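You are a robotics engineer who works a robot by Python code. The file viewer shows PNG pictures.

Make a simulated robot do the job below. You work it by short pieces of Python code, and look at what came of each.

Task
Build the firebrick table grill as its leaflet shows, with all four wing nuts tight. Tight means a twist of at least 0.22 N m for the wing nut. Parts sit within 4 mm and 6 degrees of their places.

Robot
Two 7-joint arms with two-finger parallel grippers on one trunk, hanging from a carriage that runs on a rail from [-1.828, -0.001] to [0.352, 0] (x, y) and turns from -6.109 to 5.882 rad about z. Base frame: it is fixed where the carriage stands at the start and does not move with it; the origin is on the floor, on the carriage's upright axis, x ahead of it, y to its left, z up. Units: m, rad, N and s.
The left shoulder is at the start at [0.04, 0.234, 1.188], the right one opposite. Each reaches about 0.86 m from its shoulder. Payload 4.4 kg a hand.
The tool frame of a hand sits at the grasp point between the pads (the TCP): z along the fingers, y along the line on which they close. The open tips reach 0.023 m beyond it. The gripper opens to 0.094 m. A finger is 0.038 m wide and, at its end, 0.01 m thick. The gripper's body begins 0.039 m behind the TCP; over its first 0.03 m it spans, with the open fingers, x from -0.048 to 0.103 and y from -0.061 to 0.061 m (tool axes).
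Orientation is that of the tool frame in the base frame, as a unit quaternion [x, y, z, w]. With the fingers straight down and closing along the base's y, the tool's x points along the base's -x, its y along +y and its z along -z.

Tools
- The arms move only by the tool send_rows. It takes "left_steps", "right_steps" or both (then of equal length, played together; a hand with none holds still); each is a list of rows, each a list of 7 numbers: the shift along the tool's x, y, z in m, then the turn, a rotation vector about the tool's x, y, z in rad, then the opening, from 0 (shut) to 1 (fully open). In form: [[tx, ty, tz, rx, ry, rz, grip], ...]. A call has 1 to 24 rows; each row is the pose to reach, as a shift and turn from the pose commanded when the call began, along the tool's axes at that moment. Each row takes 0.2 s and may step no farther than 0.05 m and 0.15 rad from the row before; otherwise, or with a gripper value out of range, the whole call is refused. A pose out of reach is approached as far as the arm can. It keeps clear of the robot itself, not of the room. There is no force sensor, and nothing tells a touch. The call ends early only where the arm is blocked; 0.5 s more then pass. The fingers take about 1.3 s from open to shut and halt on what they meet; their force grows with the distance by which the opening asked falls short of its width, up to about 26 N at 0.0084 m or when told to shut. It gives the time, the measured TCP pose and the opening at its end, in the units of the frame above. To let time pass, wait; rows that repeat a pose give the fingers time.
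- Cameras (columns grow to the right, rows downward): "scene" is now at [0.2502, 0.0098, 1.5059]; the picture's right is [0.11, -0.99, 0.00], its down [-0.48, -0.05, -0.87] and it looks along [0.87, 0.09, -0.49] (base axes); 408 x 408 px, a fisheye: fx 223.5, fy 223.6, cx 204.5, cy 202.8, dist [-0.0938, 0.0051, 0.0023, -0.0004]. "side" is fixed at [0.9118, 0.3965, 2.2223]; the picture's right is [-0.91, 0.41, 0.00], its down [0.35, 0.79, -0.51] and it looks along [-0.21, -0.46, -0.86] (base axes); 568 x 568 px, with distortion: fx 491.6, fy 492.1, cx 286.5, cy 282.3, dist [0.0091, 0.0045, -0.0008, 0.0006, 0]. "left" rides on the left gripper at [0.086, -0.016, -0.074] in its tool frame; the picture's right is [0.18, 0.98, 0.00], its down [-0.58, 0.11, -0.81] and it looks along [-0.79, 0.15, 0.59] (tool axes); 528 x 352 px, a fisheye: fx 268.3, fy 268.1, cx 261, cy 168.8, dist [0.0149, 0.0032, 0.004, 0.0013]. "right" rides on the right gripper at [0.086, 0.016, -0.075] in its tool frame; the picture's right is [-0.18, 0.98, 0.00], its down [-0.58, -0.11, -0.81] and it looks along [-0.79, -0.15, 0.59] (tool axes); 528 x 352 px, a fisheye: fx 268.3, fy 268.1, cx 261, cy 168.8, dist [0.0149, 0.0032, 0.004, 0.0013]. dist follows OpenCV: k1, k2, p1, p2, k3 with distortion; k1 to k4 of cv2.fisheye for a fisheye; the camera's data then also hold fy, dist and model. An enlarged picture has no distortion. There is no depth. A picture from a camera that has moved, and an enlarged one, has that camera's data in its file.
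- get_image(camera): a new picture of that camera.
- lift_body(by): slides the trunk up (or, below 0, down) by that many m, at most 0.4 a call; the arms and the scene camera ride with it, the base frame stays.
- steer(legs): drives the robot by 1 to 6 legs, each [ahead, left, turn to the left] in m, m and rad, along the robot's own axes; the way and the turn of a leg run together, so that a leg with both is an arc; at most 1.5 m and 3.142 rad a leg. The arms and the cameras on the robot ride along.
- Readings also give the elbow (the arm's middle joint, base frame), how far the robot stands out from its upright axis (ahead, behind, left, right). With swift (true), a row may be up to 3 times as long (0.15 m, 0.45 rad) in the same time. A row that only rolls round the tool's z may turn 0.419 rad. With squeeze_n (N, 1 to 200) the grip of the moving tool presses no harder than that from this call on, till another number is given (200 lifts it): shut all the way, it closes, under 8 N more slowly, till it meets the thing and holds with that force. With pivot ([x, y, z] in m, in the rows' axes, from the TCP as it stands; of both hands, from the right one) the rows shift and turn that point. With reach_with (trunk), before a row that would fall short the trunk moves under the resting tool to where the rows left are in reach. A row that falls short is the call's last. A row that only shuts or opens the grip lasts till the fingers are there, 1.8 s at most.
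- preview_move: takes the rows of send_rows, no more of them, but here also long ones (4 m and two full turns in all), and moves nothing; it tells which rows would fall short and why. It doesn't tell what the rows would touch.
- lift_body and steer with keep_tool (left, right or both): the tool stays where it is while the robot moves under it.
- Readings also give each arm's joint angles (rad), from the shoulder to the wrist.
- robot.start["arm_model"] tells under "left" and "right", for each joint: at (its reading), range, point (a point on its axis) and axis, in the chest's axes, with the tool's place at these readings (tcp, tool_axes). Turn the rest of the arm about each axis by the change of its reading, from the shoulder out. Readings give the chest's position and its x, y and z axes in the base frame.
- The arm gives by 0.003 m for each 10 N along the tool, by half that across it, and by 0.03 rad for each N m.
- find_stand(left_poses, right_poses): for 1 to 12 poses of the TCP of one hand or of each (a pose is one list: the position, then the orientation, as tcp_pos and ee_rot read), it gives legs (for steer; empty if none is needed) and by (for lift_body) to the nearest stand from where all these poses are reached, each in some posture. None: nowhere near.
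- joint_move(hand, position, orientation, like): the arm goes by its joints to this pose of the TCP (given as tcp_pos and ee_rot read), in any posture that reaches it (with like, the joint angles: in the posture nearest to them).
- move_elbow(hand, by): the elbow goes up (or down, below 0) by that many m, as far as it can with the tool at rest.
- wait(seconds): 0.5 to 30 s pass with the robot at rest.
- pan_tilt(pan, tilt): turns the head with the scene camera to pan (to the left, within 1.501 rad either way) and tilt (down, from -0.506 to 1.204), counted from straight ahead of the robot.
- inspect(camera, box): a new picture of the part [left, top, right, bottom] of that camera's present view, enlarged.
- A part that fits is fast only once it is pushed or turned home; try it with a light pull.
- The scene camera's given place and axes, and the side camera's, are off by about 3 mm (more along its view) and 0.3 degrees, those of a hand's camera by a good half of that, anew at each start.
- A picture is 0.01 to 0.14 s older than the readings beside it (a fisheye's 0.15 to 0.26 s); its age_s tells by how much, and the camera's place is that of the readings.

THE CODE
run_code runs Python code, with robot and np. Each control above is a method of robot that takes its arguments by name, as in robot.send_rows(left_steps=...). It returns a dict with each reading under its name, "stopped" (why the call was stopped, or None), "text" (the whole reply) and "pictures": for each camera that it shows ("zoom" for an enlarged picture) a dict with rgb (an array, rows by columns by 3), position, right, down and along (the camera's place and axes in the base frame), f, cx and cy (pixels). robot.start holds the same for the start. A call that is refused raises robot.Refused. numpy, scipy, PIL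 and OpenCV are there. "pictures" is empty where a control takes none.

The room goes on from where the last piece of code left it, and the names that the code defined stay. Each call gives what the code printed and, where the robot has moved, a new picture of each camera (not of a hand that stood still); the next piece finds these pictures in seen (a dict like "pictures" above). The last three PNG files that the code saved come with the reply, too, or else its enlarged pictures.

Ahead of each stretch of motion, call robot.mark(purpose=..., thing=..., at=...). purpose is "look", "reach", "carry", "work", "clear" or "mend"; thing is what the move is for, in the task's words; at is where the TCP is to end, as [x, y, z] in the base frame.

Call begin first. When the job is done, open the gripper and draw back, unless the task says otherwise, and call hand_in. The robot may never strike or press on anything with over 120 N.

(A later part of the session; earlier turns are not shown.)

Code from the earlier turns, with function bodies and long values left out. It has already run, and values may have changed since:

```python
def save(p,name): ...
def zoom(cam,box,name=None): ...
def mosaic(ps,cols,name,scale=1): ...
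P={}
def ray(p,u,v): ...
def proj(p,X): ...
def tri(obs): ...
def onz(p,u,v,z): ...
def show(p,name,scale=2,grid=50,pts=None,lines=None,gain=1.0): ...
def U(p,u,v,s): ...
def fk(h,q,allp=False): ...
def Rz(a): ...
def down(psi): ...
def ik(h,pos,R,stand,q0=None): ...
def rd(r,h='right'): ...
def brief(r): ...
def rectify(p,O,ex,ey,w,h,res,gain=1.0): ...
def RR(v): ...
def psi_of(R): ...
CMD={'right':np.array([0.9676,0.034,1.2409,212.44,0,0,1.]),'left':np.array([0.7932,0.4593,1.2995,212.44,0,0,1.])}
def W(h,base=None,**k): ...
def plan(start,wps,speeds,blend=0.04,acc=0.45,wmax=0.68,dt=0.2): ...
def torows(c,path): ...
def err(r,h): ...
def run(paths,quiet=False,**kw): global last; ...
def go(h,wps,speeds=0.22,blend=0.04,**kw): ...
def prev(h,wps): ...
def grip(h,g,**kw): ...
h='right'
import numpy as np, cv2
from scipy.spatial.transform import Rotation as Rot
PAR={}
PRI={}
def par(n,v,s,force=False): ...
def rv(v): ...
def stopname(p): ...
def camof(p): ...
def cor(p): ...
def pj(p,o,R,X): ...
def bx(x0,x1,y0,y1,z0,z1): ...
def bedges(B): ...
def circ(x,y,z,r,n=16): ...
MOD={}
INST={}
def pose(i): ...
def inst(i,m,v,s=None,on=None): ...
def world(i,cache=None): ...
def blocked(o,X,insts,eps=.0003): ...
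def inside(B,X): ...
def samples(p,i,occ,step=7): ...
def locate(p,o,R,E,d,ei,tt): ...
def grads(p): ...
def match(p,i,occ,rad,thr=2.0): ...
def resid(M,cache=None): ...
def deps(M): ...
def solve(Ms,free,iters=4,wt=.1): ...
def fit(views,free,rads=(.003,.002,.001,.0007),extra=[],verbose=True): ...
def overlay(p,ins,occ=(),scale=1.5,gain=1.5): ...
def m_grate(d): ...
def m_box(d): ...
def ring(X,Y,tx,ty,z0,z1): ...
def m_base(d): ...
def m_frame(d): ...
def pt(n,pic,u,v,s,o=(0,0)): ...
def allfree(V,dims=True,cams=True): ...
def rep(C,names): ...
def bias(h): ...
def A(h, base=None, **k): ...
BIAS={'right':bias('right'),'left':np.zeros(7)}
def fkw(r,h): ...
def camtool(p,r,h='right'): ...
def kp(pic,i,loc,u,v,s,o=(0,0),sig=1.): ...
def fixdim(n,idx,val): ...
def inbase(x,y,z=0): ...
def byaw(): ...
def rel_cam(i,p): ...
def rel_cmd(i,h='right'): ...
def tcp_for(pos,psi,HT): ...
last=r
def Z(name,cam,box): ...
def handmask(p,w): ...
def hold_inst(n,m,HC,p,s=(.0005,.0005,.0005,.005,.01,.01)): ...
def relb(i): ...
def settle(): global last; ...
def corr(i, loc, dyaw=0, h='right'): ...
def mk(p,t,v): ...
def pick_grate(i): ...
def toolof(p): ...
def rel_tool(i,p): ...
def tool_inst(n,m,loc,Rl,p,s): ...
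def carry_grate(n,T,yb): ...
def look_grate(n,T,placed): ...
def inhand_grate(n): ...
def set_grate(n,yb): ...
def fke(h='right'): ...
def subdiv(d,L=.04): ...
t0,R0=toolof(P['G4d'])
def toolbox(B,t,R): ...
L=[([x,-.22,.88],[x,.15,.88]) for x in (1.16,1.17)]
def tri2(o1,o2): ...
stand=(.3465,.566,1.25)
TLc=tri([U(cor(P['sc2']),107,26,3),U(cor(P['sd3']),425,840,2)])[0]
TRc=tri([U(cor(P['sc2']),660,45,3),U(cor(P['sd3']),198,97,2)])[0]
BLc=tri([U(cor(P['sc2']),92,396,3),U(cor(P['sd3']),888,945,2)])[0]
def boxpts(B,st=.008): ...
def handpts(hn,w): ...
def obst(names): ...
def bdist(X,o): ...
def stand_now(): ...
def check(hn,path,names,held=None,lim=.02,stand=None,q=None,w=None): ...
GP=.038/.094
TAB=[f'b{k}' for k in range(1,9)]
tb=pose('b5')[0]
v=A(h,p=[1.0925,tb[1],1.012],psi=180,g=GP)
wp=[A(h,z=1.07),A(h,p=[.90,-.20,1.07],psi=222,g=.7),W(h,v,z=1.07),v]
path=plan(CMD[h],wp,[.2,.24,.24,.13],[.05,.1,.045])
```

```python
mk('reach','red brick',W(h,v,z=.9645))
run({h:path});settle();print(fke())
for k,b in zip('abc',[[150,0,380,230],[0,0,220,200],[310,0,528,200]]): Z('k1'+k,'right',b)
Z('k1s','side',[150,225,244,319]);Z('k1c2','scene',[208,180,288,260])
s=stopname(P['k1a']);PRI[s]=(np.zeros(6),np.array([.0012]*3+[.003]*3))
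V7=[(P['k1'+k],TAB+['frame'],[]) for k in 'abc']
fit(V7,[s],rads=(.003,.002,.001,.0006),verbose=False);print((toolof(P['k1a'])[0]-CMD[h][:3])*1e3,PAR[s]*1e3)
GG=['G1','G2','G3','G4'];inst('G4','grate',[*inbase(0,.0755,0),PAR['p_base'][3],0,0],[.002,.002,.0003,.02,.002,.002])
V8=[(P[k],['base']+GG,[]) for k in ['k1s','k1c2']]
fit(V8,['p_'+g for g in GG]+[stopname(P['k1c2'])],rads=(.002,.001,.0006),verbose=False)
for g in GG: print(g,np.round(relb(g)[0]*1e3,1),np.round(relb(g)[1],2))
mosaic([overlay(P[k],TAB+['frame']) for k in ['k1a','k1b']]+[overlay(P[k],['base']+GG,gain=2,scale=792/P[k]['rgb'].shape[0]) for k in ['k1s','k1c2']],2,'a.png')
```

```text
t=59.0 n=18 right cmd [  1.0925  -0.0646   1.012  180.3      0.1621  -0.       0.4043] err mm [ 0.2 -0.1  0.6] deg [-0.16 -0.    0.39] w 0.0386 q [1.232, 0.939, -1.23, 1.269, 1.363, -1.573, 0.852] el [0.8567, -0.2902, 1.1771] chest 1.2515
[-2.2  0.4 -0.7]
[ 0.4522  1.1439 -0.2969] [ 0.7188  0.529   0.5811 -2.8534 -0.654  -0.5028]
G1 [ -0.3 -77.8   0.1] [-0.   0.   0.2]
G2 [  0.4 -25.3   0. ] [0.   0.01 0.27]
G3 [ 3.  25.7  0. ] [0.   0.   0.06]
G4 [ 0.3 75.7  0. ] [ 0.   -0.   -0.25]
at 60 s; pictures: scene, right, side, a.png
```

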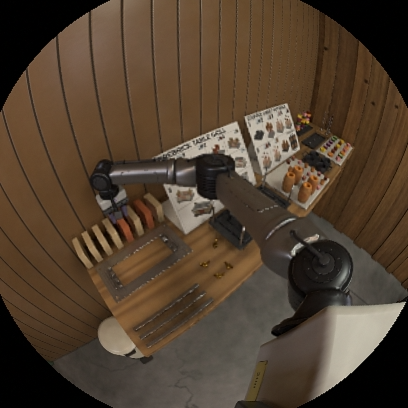

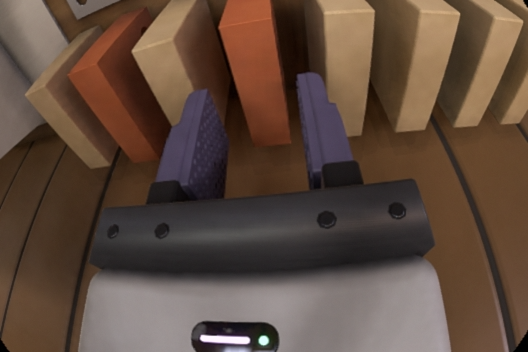

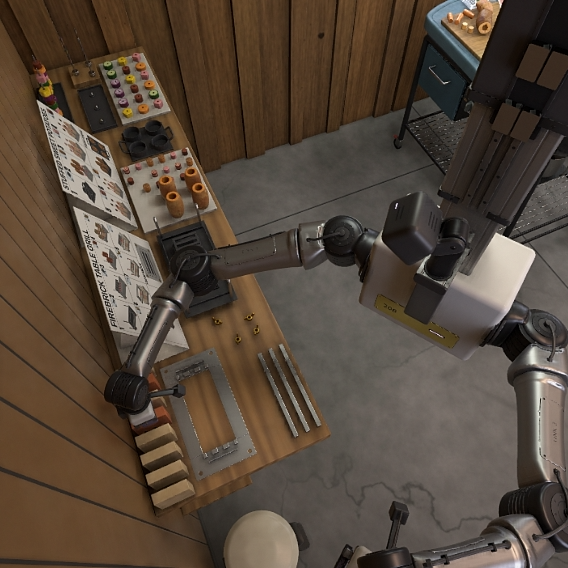

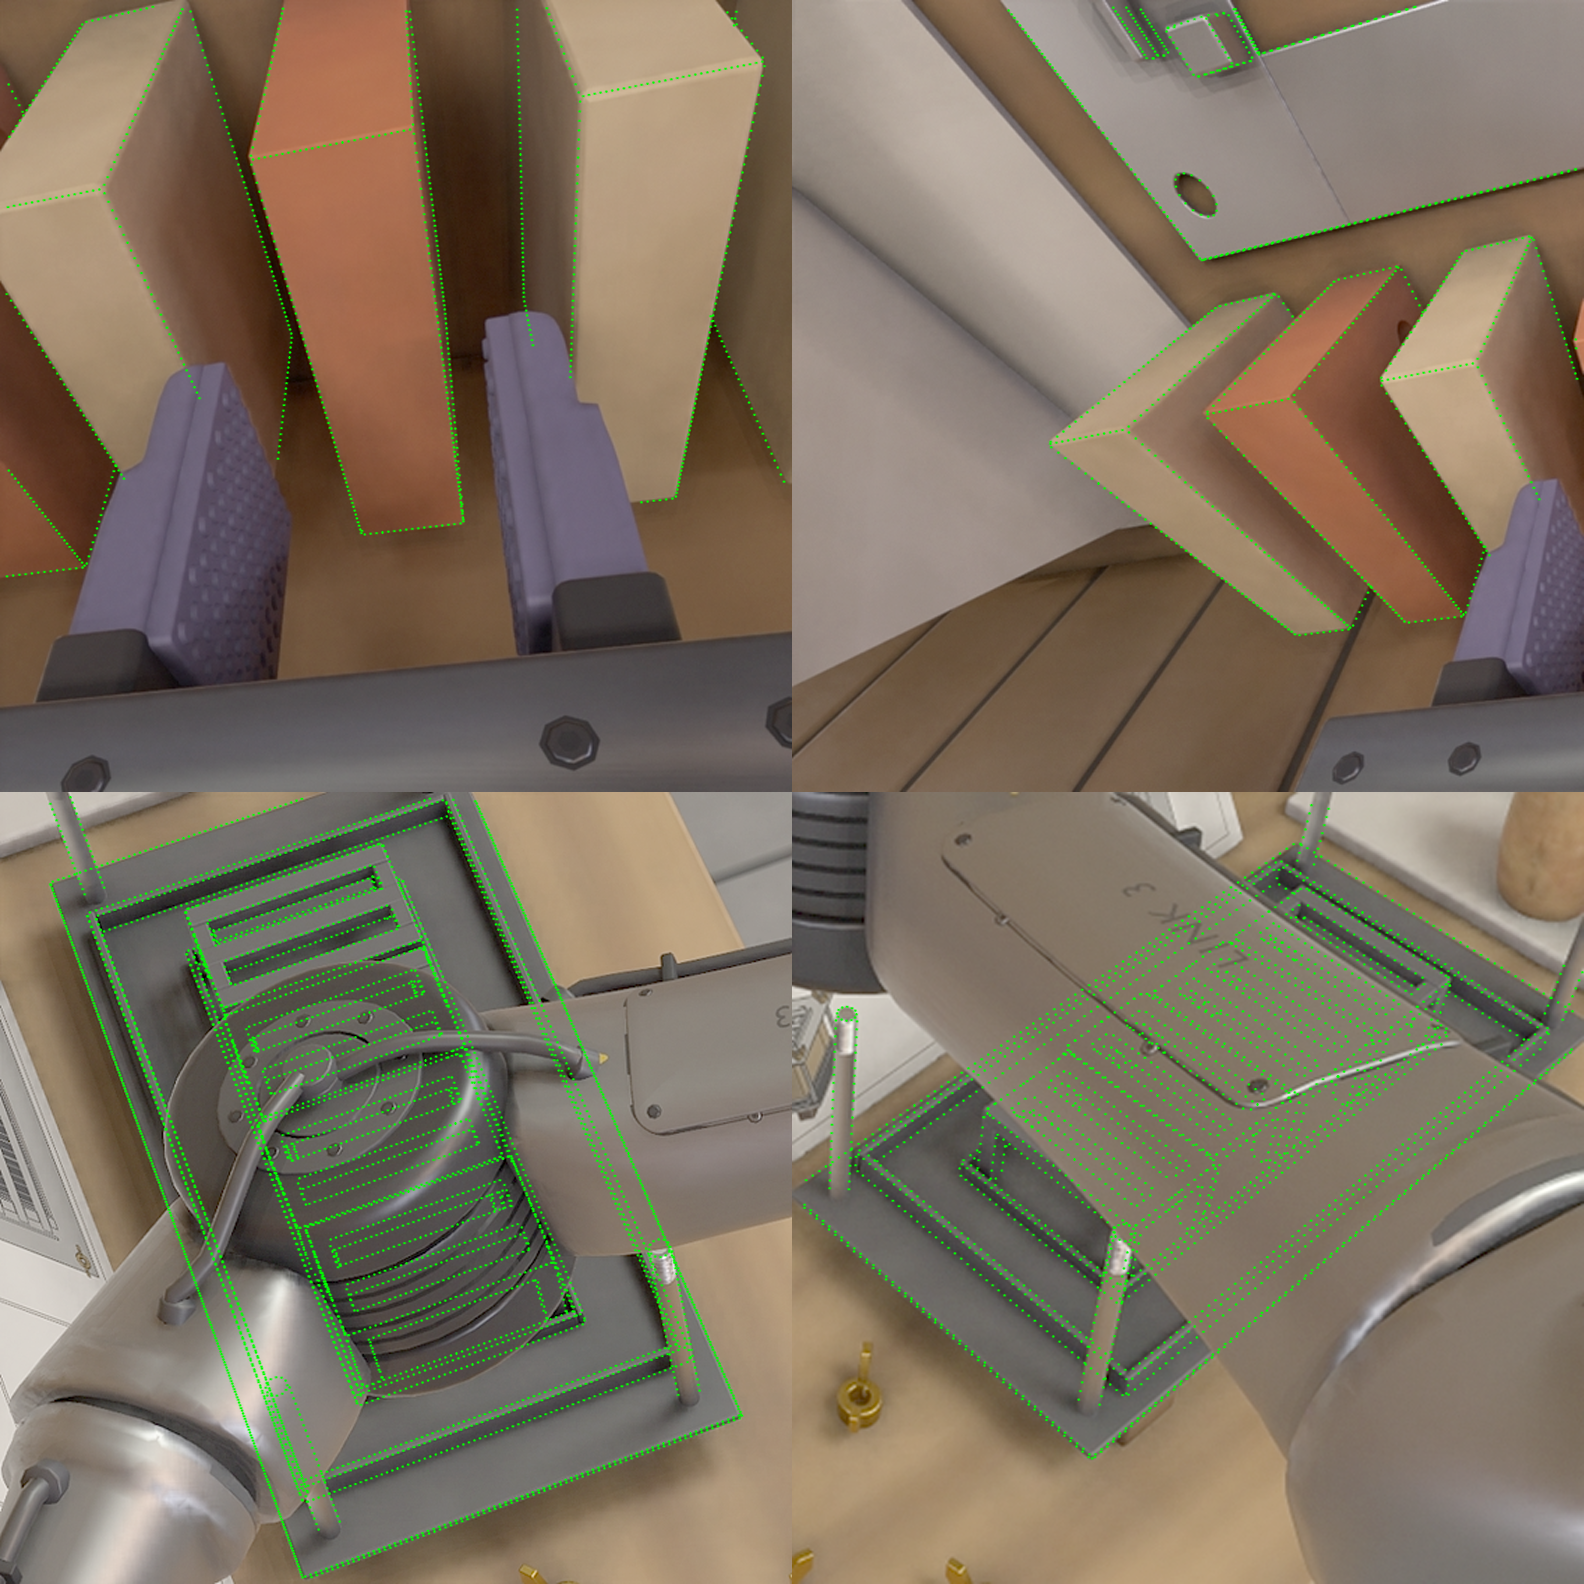

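```python
v=A(h,z=.9645);go(h,[v],.1);grip(h,0.0)
def inhand_brick(n,src):
    p=Z(n+'h','right',[170,0,350,180]);t0,R0=toolof(p);t,R=pose(src);loc=R0.T@(t-t0);loc[1]=-.001
    tool_inst(n,'brick',loc,R0.T@R,p,[.002,.001,.001,.01,.01,.01])
    fit([(p,[n],[])],['p_'+n],rads=(.002,.001,.0006));T=rel_tool(n,p);print('in hand',T[0],np.degrees(Rot.from_matrix(T[1]@down(180)).as_rotvec()));return T
T=inhand_brick('B5','b5');TAB.remove('b5')
for g,(x,y) in zip(GG,[(0,-77),(.4,-25.1),(2.2,26.2),(.3,75.5)]): inst(g,'grate',[*inbase(x/1e3,y/1e3,0),PAR['p_base'][3],0,0],[.002,.002,.0003,.02,.002,.002])
PLACED=list(GG)
def brick_path(T,loc,psi,off=(0,0),hz=.015,start=None):
    psi=psi+byaw();tg=inbase(loc[0]+off[0],loc[1]+off[1],0)-down(psi)@T[0]
    c=CMD[h]+BIAS[h]
    wp=[A(h,dx=-.004,z=1.02),A(h,x=1.03,dy=max(0,-.15-c[1])*.6,z=1.10,psi=185),A(h,p=[.885,min(-.21,(c[1]+tg[1])/2),1.125],psi=(180+psi)/2),A(h,p=[tg[0],tg[1],1.125],psi=psi),A(h,p=tg+[0,0,hz],psi=psi)]
    return plan(CMD[h],wp,[.13,.22,.24,.22,.12],[.03,.06,.09,.04]),tg
path,tg=brick_path(T,(.0574,0),270)
check(h,path,TAB+['base','frame']+PLACED,held=('brick',T[0],T[1],.025));print(tg)
mosaic([overlay(P['B5h'],['B5'])],1,'a.png')
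```

```text
t=60.7 n=4 right cmd [  1.0925  -0.0646   0.9645 180.3      0.1621  -0.       0.4043] err mm [-1.7  1.4 -1.3] deg [-0.16  0.11 -0.07] w 0.0386 q [1.157, 0.913, -1.234, 1.222, 1.337, -1.489, 0.838] el [0.8519, -0.2848, 1.1581] chest 1.2515
t=61.7 n=1 right cmd [  1.0925  -0.0646   0.9645 180.3      0.1621  -0.       0.    ] err mm [-1.9  1.1 -1.4] deg [-0.16  0.   -0.07] w 0.025 q [1.155, 0.915, -1.234, 1.223, 1.337, -1.489, 0.84] el [0.8519, -0.2848, 1.1581] chest 1.2515
B5h:B5 180/193 0.2;
in hand [-0.0045 -0.0012  0.0827] [0.0403 0.367  0.2739]
ikerr 0.000 q [ 1.3   2.   -1.69  1.71  1.64 -1.19 -1.3 ] n 21 ['fing-b4 12@0', 'fing-b6 12@0', 'held-table 10@0', 'held-base 4@20', 'held-frame 15@0', 'held-G1 10@19', 'held-G2 5@20', 'held-G3 4@20', 'held-G4 9@20', 'wrist-wall 16@0']
[ 0.8911 -0.4952  0.9874]
at 62 s; pictures: scene, right, side, a.png
```

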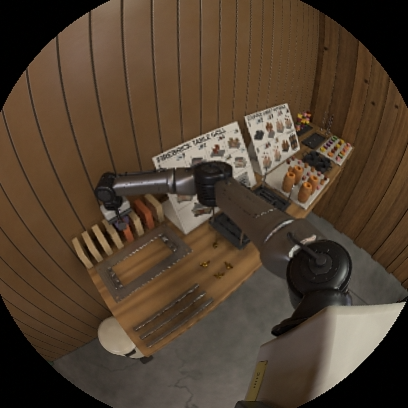

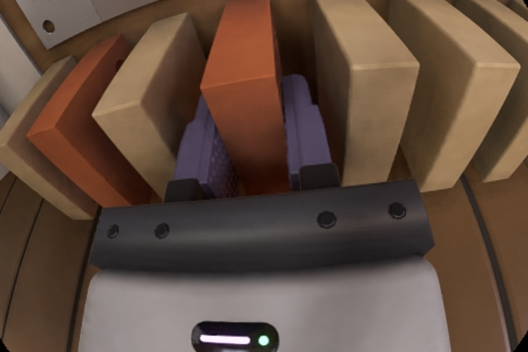

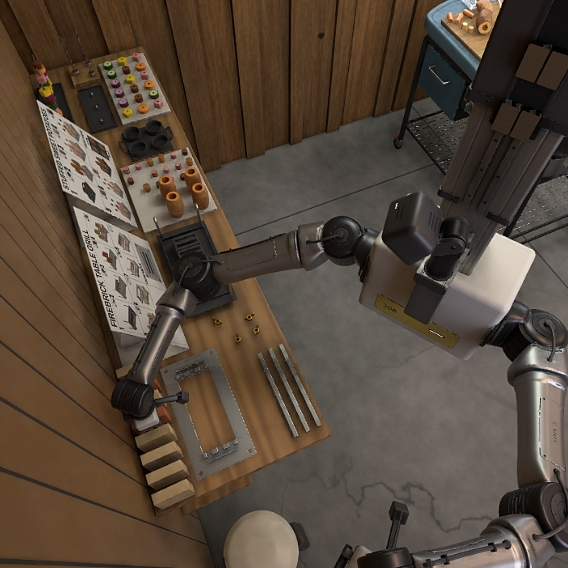

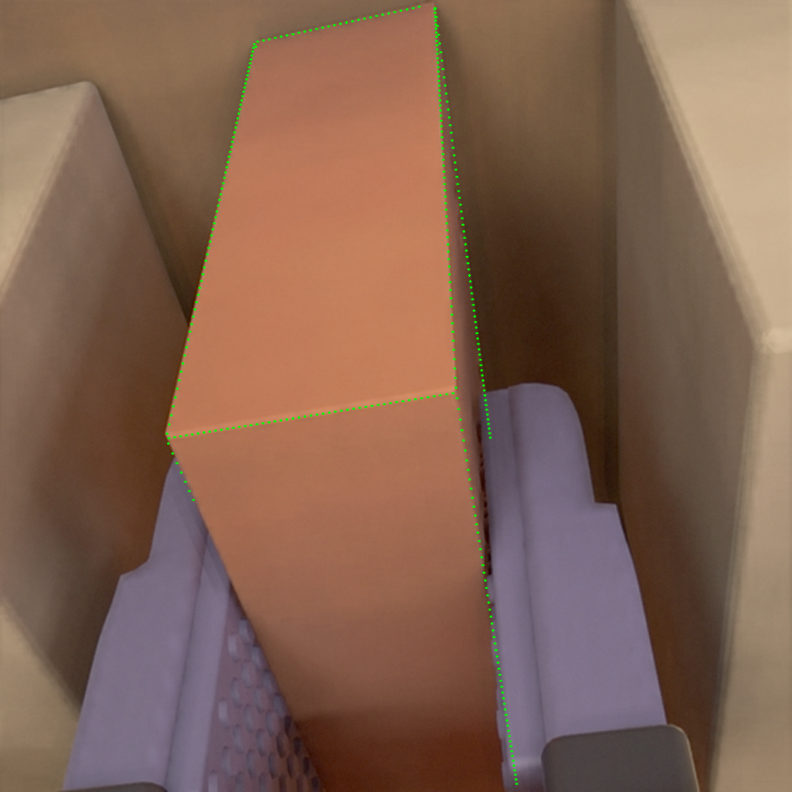

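```python
def look_brick(n,T,free_placed=()):
    ks=[n+'a',n+'b',n+'c',n+'d']
    for k,b in zip(ks,[[170,0,350,180],[0,0,220,200],[310,0,528,200],[120,0,420,200]]): Z(k,'right',b)
    Z(n+'s','side',[150,225,244,319]);Z(n+'e','scene',[208,178,288,258])
    s=stopname(P[ks[0]]);PRI[s]=(np.zeros(6),np.array([.0012]*3+[.003]*3))
    sg=[.002,.001,.002,.01,.02,.02]
    tool_inst(n,'brick',T[0],T[1],P[ks[0]],sg)
    fit([(P[k],['base']+PLACED,[n]) for k in ks],[s],rads=(.002,.001),verbose=False)
    tool_inst(n,'brick',T[0],T[1],P[ks[0]],sg)
    V=[(P[k],['base',n]+PLACED,[]) for k in ks+[n+'s',n+'e']]
    fit(V,[s,stopname(P[n+'e']),'p_'+n]+['p_'+g for g in free_placed],rads=(.0015,.001,.0006),verbose=False)
    for g in list(free_placed)+[n]:
        a,b=pose(g);tb,Rb=pose('base');Rr=Rb.T@b;yaw=(np.degrees(np.arctan2(Rr[1,0],Rr[0,0]))+45)%90-45
        print(g,np.round(relb(g)[0]*1e3,1),'yaw %.2f'%yaw,'lean xy',np.round(np.degrees(Rr[:2,2]),2))
    print('tool-cmd',np.round((toolof(P[ks[0]])[0]-CMD[h][:3])*1e3,1),'fk-cmd',fke(),'in hand',rel_tool(n,P[ks[0]])[0])
    mosaic([overlay(P[k],['base',n]+PLACED,gain=1.8,scale=792/P[k]['rgb'].shape[0]) for k in [n+'d',n+'b',n+'s',n+'e']],2,'a.png')
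    return V
path,tg=brick_path(T,(.0574,0),270,off=(.001,0))
mk('carry','red brick',tg);run({h:path});settle()
V9=look_brick('B5',T,GG)
```

```text
t=66.5 n=21 right cmd [  0.8921  -0.4952   1.0024 269.3932   0.1621  -0.       0.    ] err mm [-1.3  0.7 -1.3] deg [-0.24 -0.24 -0.04] w 0.025 q [1.285, 2.004, -1.676, 1.714, 1.644, -1.189, -1.304] el [0.5882, -0.5407, 1.2806] chest 1.2483
G1 [ -0.1 -77.6  -0. ] yaw 0.52 lean xy [-0.    0.02]
G2 [ -0.3 -25.3   0.2] yaw -0.04 lean xy [-0.01 -0.03]
G3 [ 2.1 25.7  0.4] yaw 0.08 lean xy [-0.   -0.04]
G4 [ 0.6 75.7  0.6] yaw 0.04 lean xy [-0.02  0.  ]
B5 [57.8  0.8 13.1] yaw -0.10 lean xy [0.24 0.21]
tool-cmd [-0.5  0.1 -1.4] fk-cmd [-1.6  0.5 -0.8] in hand [-0.0044 -0.001   0.0832]
at 67 s; pictures: scene, right, side, a.png
```

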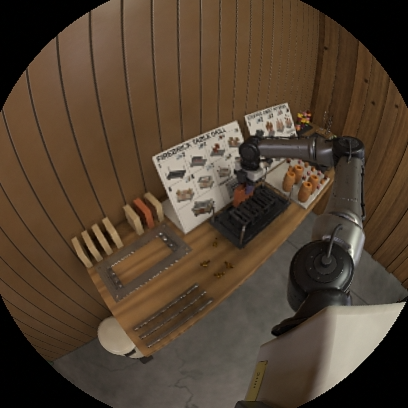

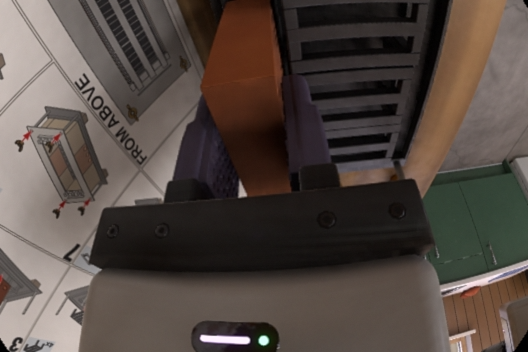

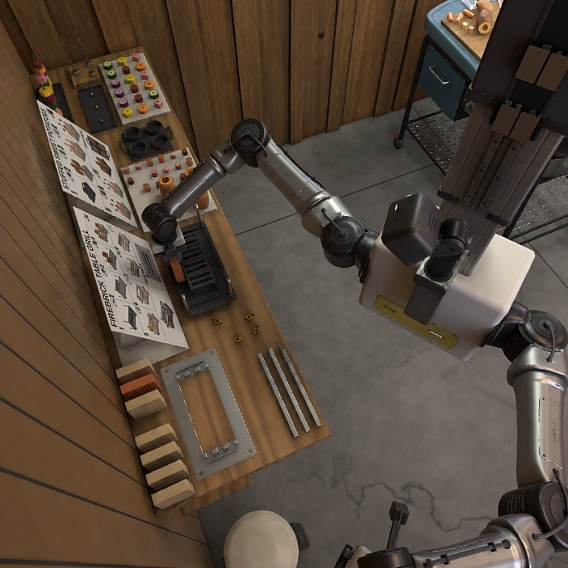

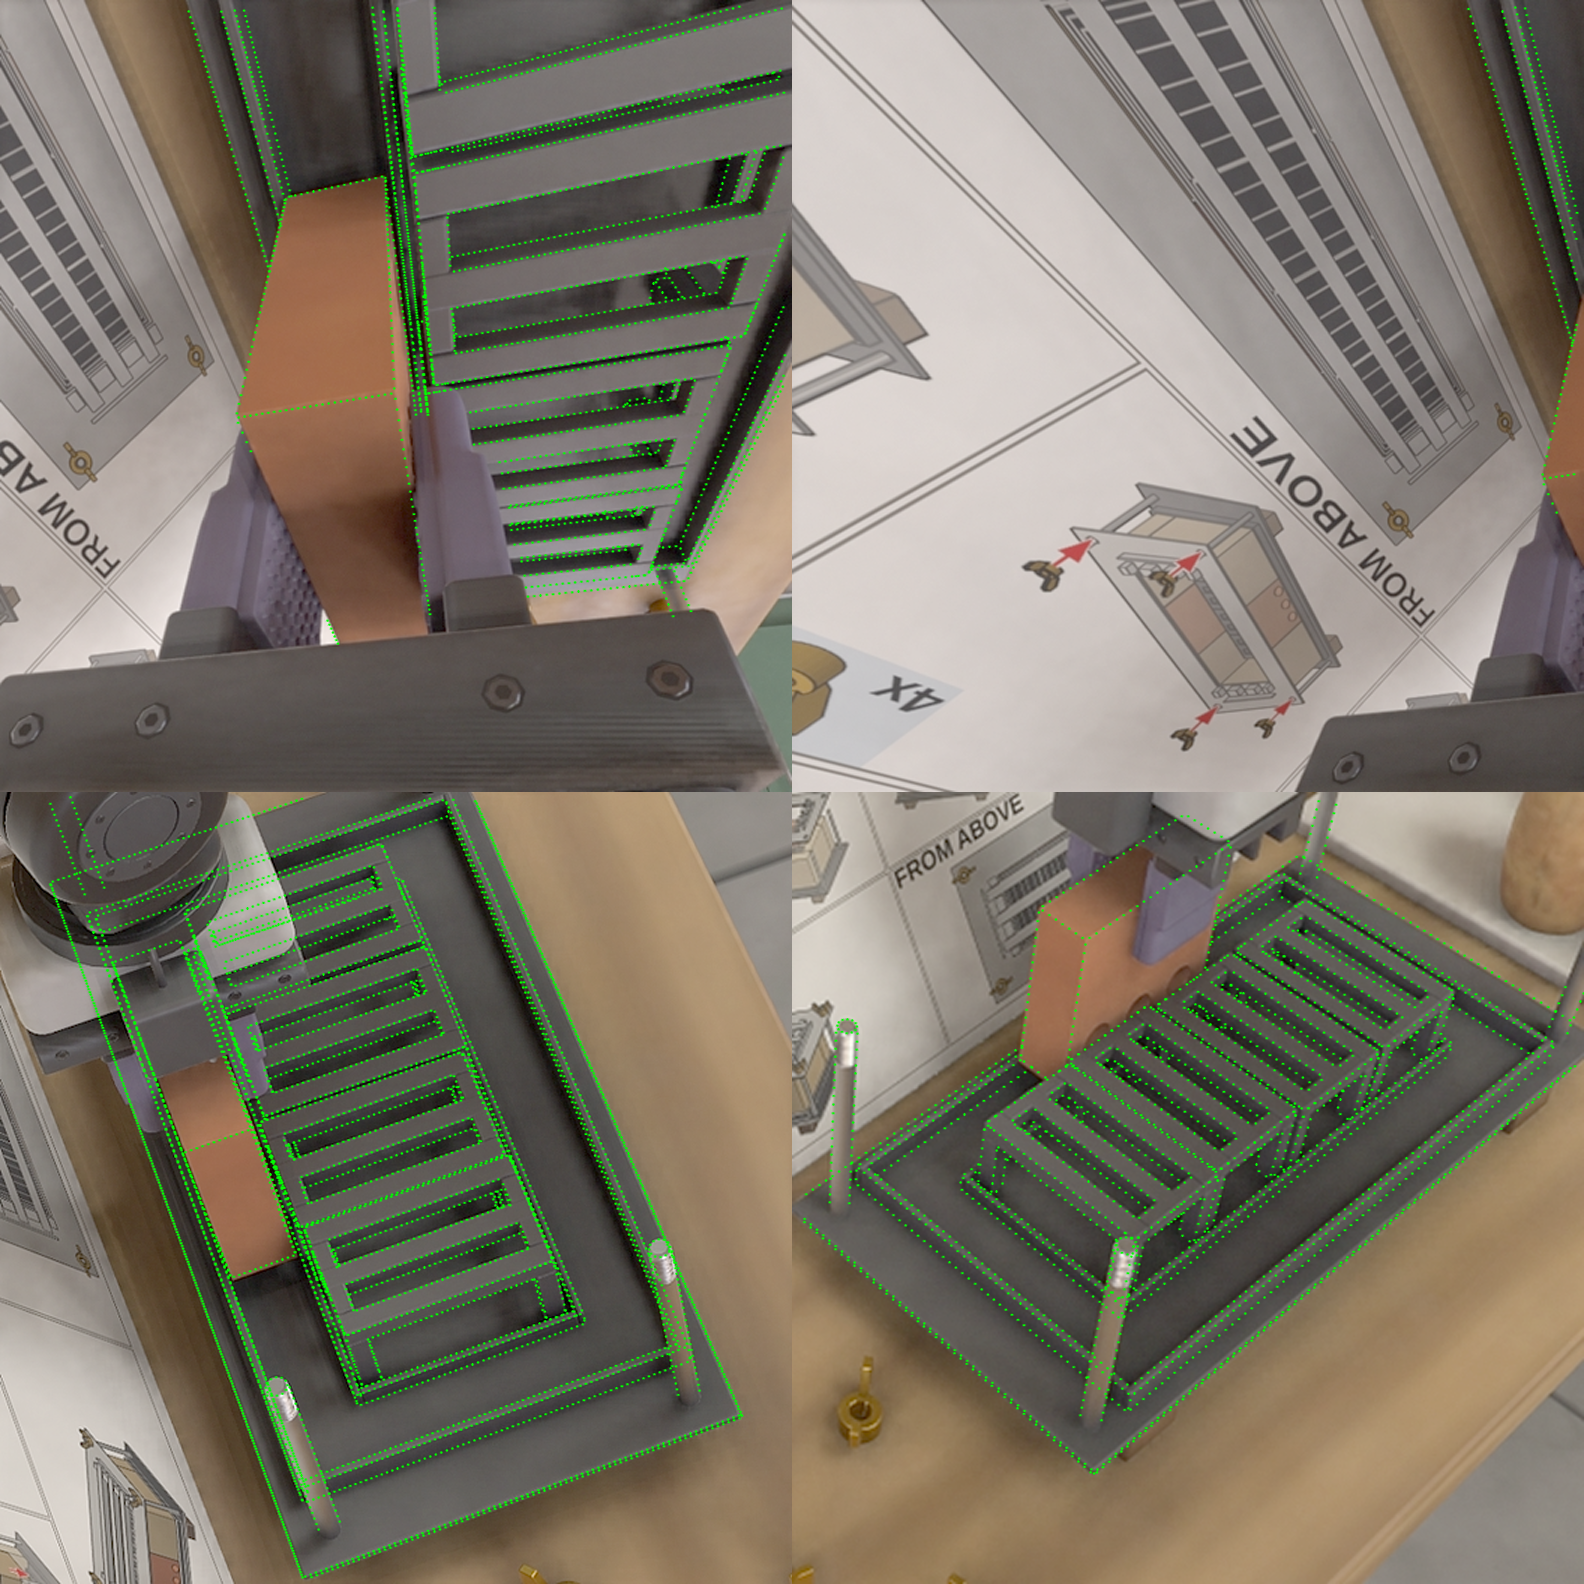

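```python
def corr(i,loc,dyaw=0,h='right'):
    t,R=pose(i);dy=(byaw()+dyaw-np.degrees(PAR['p_'+i][3])+45)%90-45
    v=CMD[h].copy();v[3]+=dy;v[:3]=inbase(*loc)+Rz(np.radians(dy))@(CMD[h][:3]-t);return v
T=rel_tool('B5',P['B5a'])
v=corr('B5',(.0572,0,.0015));print((v-CMD[h])*1e3);go(h,[W(h,v,dz=.009),v],.025,blend=.001);settle()
V10=look_brick('B5',T)
```

```text
[ -0.5605  -0.7543 -11.5737 100.903    0.       0.       0.    ]
t=67.9 n=3 right cmd [  0.8916  -0.4959   0.9909 269.4941   0.1621  -0.       0.    ] err mm [ 0.5  0.  -0.3] deg [-0.16 -0.32 -0.14] w 0.025 q [1.281, 1.993, -1.703, 1.702, 1.644, -1.157, -1.307] el [0.5922, -0.5417, 1.2804] chest 1.2483
B5 [57.8 -0.5  2.7] yaw -0.02 lean xy [-0.01  0.24]
tool-cmd [-0.2 -0.2 -0.6] fk-cmd [-0.8 -0.5  0.2] in hand [-0.0044 -0.0011  0.0828]
at 68 s; pictures: scene, right, side, a.png
```

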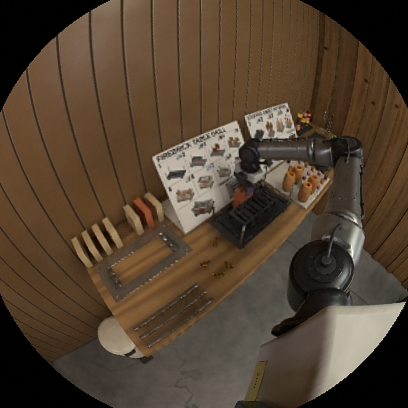

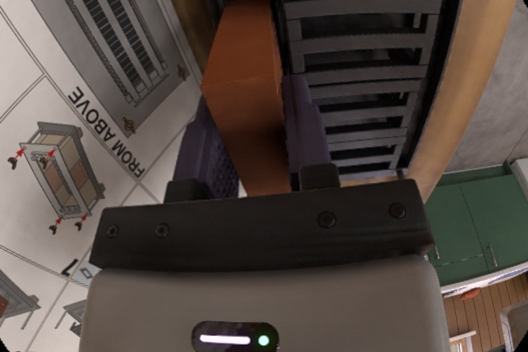

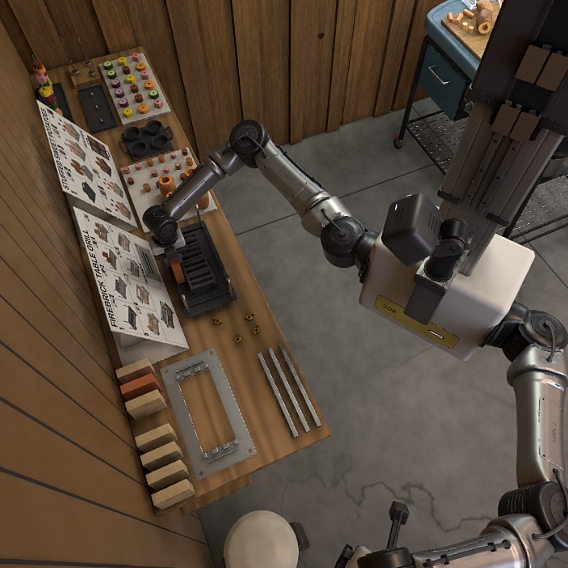

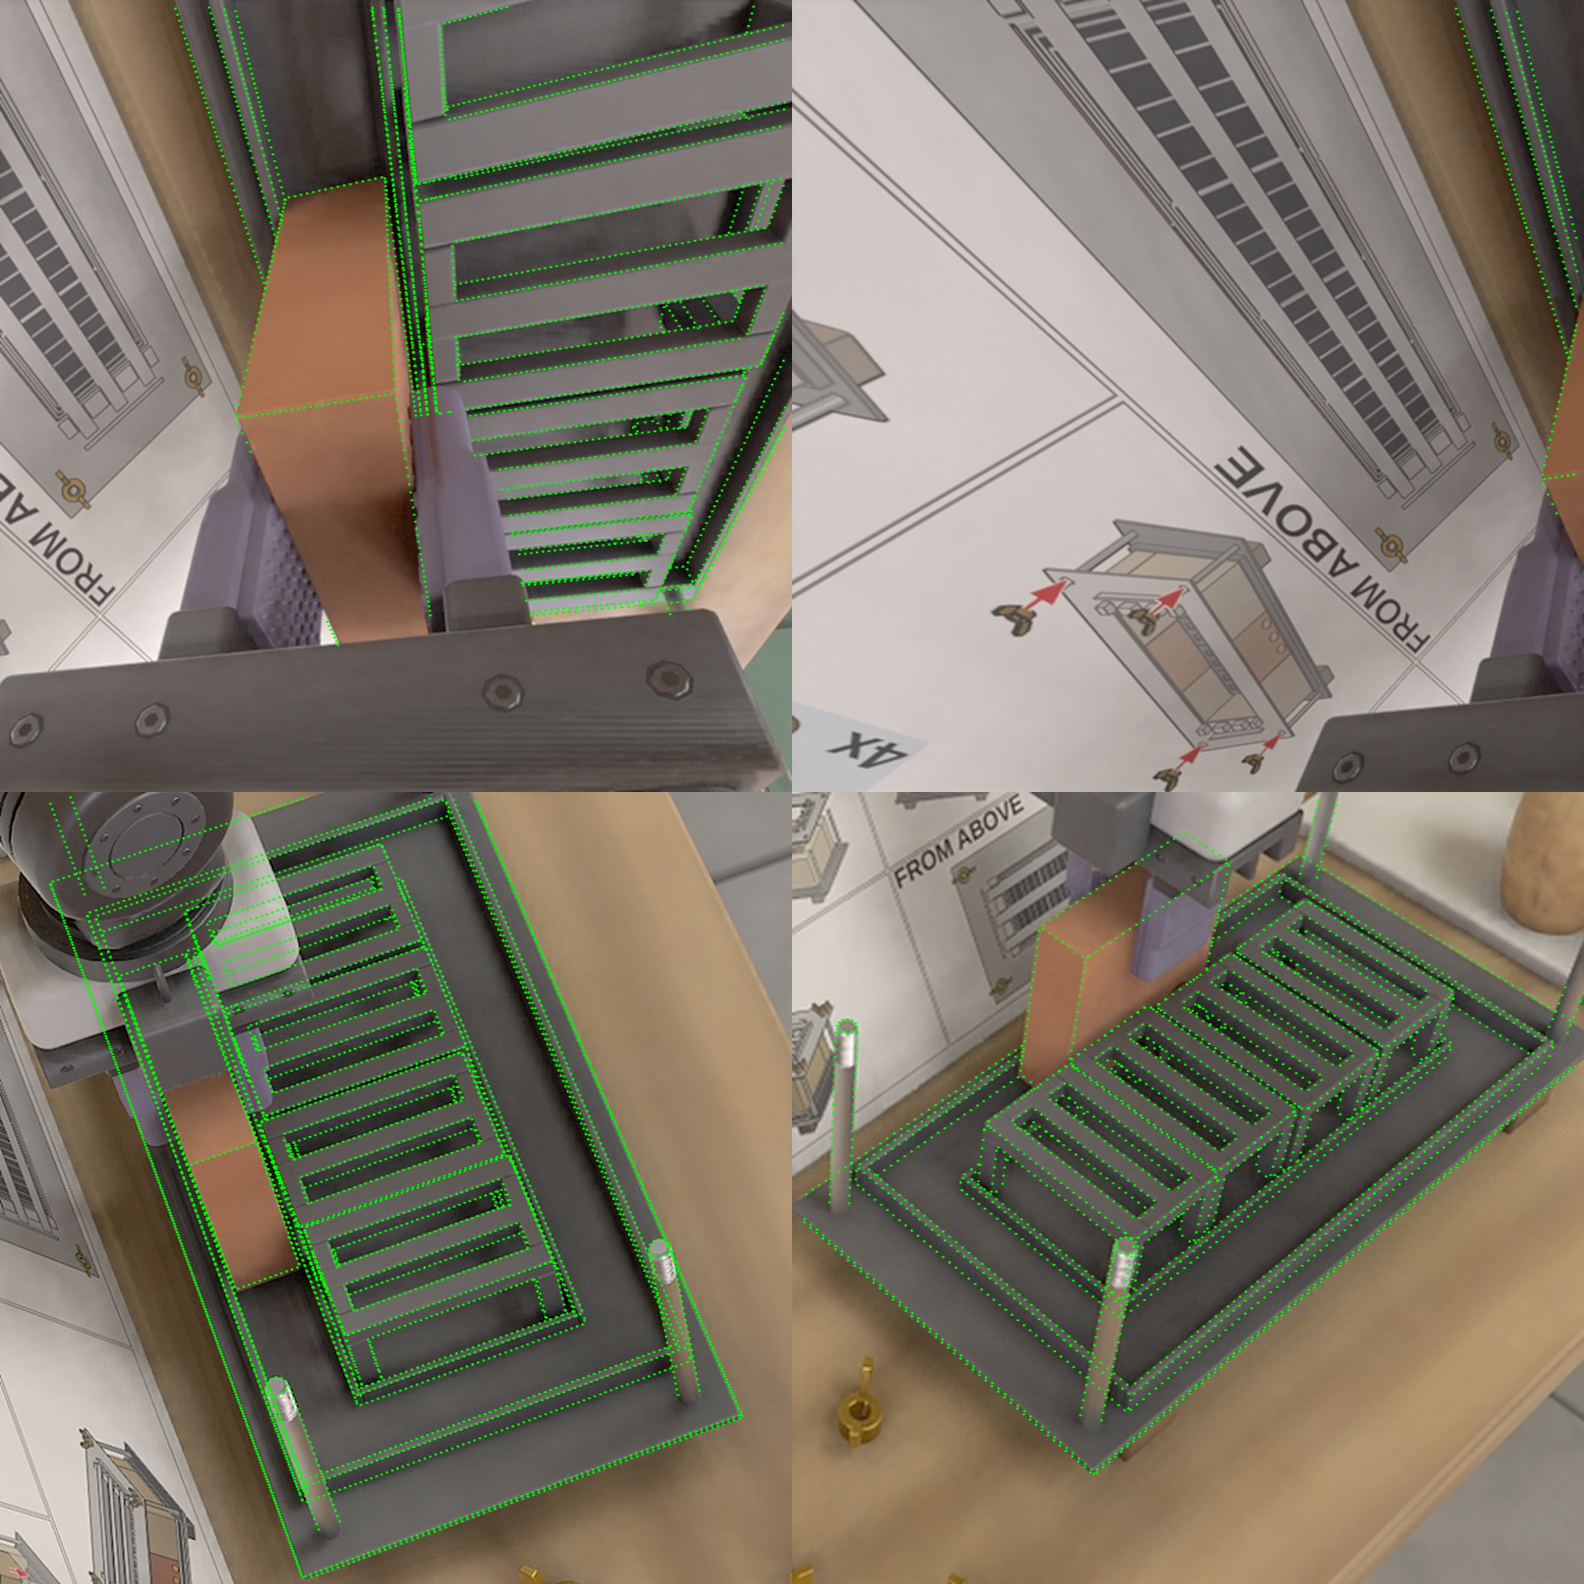

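```python
def placed_brick(n,loc,rot):
    inst(n,'brick',[*inbase(loc[0],loc[1],0.0003),PAR['p_base'][3]+rot,0,0],[.0015,.0015,.0003,.015,.002,.002]);PLACED.append(n)
v=corr('B5',(.0576,0,-.0006));mk('carry','red brick',v);go(h,[v],.02)
mk('clear','red brick',W(h,z=1.07));grip(h,GP);placed_brick('B5',(.0577,0),np.pi/2)
def to_brick(i,direct=True):
    tb=pose(i)[0];v=A(h,p=[1.0925,tb[1]+.0003,.9650],psi=180,g=GP);c=CMD[h]+BIAS[h]
    wp=[A(h,z=1.075),A(h,p=[.885,min(-.21,(c[1]+tb[1])/2),1.075],psi=(180+c[3])/2),A(h,p=[1.0,max(tb[1],-.15),1.06],psi=185),W(h,v,z=1.045),v]
    return plan(CMD[h],wp,[.18,.24,.24,.18,.09],[.04,.09,.05,.025]),wp,v
path,wp,v=to_brick('b7');check(h,path,TAB+['base','frame']+PLACED,lim=.03);prev(h,wp)
```

```text
t=69.2 n=2 right cmd [  0.8913  -0.4954   0.9876 269.5136   0.1621  -0.       0.    ] err mm [0.9 0.1 1.2] deg [-0.16 -0.    0.  ] w 0.025 q [1.278, 1.99, -1.705, 1.7, 1.642, -1.157, -1.309] el [0.5952, -0.54, 1.2795] chest 1.2484
t=69.9 n=1 right cmd [  0.8913  -0.4954   0.9876 269.5136   0.1621  -0.       0.4043] err mm [ 1.1  0.1 -1. ] deg [-0.16 -0.    0.16] w 0.0381 q [1.276, 1.986, -1.71, 1.698, 1.642, -1.152, -1.309] el [0.5952, -0.54, 1.2795] chest 1.2482
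ikerr 0.000 q [ 1.2   1.11 -1.37  1.28  1.45 -1.4   0.72] n 21 ['body-wall 22@17', 'body-leaf 26@17', 'fing-b6 3@20', 'fing-b7 6@20', 'fing-b8 3@20', 'fing-B5 5@0', 'wrist-wall 16@20', 'wrist-leaf 19@19', 'fore-leaf 9@20']
every row is in reach
at 70 s; pictures: scene, right, side
```

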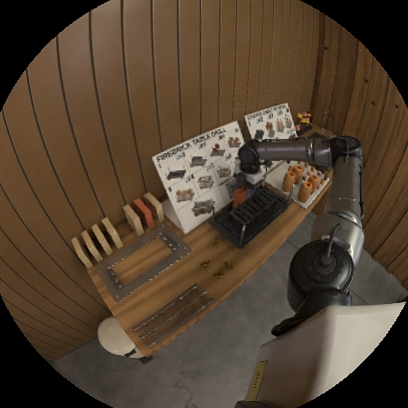

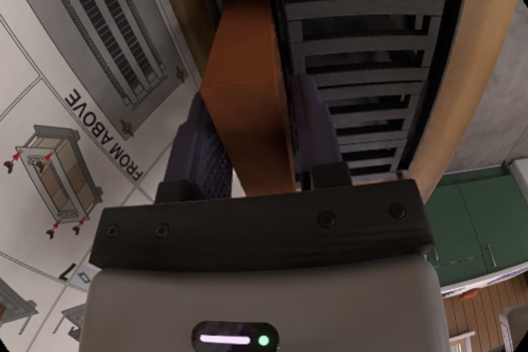

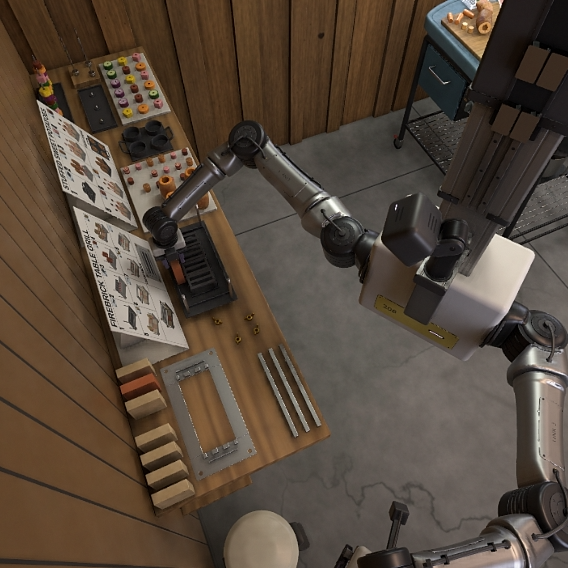

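```python
def vec_of(p,R,psi0,g):
    z=R[:,2];ax=np.cross([0,0,-1.],z);s=np.linalg.norm(ax);tl=ax/max(s,1e-12)*np.arcsin(min(s,1))
    ps=psi_of(rv(tl).T@R);ps=psi0+(ps-psi0+180)%360-180
    return np.r_[p,ps,np.degrees(tl[:2]),g]
def to_brick(i,lean=0,x=1.0925,stop=None):
    tb=pose(i)[0];v=A(h,p=[x,tb[1]+.0003,.9650],psi=180,g=GP,tx=0,ty=-lean);c=CMD[h]+BIAS[h]
    wp=[A(h,z=1.075),A(h,p=[.885,min(-.21,(c[1]+tb[1])/2),1.075],psi=(180+c[3])/2,tx=0,ty=0),A(h,p=[1.0,max(tb[1],-.15),1.06],psi=185,tx=0,ty=-lean),W(h,v,z=1.045),v if stop is None else W(h,v,z=stop)]
    return plan(CMD[h],wp,[.18,.24,.24,.18,.09],[.04,.09,.05,.025]),wp,v
path,wp,v=to_brick('b7',10,1.0935);check(h,path,TAB+['base','frame']+PLACED,lim=.03)
path,wp,v=to_brick('b7',10,1.0935,stop=1.0)
mk('reach','red brick',v);run({h:path});settle();print(fke())
def look_pick(n):
    for k,b in zip('abc',[[150,0,380,230],[0,0,220,200],[310,0,528,200]]): Z(n+k,'right',b)
    s=stopname(P[n+'a']);PRI[s]=(np.zeros(6),np.array([.0012]*3+[.003]*3))
    V=[(P[n+k],TAB+['frame'],[]) for k in 'abc'];fit(V,[s],rads=(.003,.002,.001,.0006),verbose=False)
    t0,R0=toolof(P[n+'a']);e=t0+R0@[0,-.001,0]-CMD[h][:3];print('tool-cmd',e*1e3);return V
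V11=look_pick('k2')
Z('k2s','side',[85,300,195,410]);Z('k2e','scene',[105,140,205,240])
mosaic([overlay(P['k2a'],TAB),overlay(P['k2b'],TAB),show(P['k2s'],None,1.39,gain=1.4),show(P['k2e'],None,1.94,gain=1.4)],2,'a.png')
```

```text
ikerr 0.000 q [ 1.18  1.17 -1.38  1.41  1.32 -1.27  0.84] n 21 ['body-leaf 26@17', 'fing-b6 3@20', 'fing-b7 6@19', 'fing-b8 3@20', 'fing-B5 5@0', 'wrist-leaf 20@20', 'fore-leaf 22@20']
t=74.1 n=19 right cmd [  1.0935  -0.1615   1.     180.3      0.16   -10.       0.4043] err mm [-1.  -0.   0.8] deg [0.09 0.02 0.05] w 0.0381 q [1.234, 1.194, -1.354, 1.452, 1.333, -1.335, 0.833] el [0.8195, -0.3785, 1.2001] chest 1.2478
[-0.8 -0.6  0.5]
tool-cmd [0.8057 0.3944 0.3249]
at 75 s; pictures: scene, right, side, a.png
```

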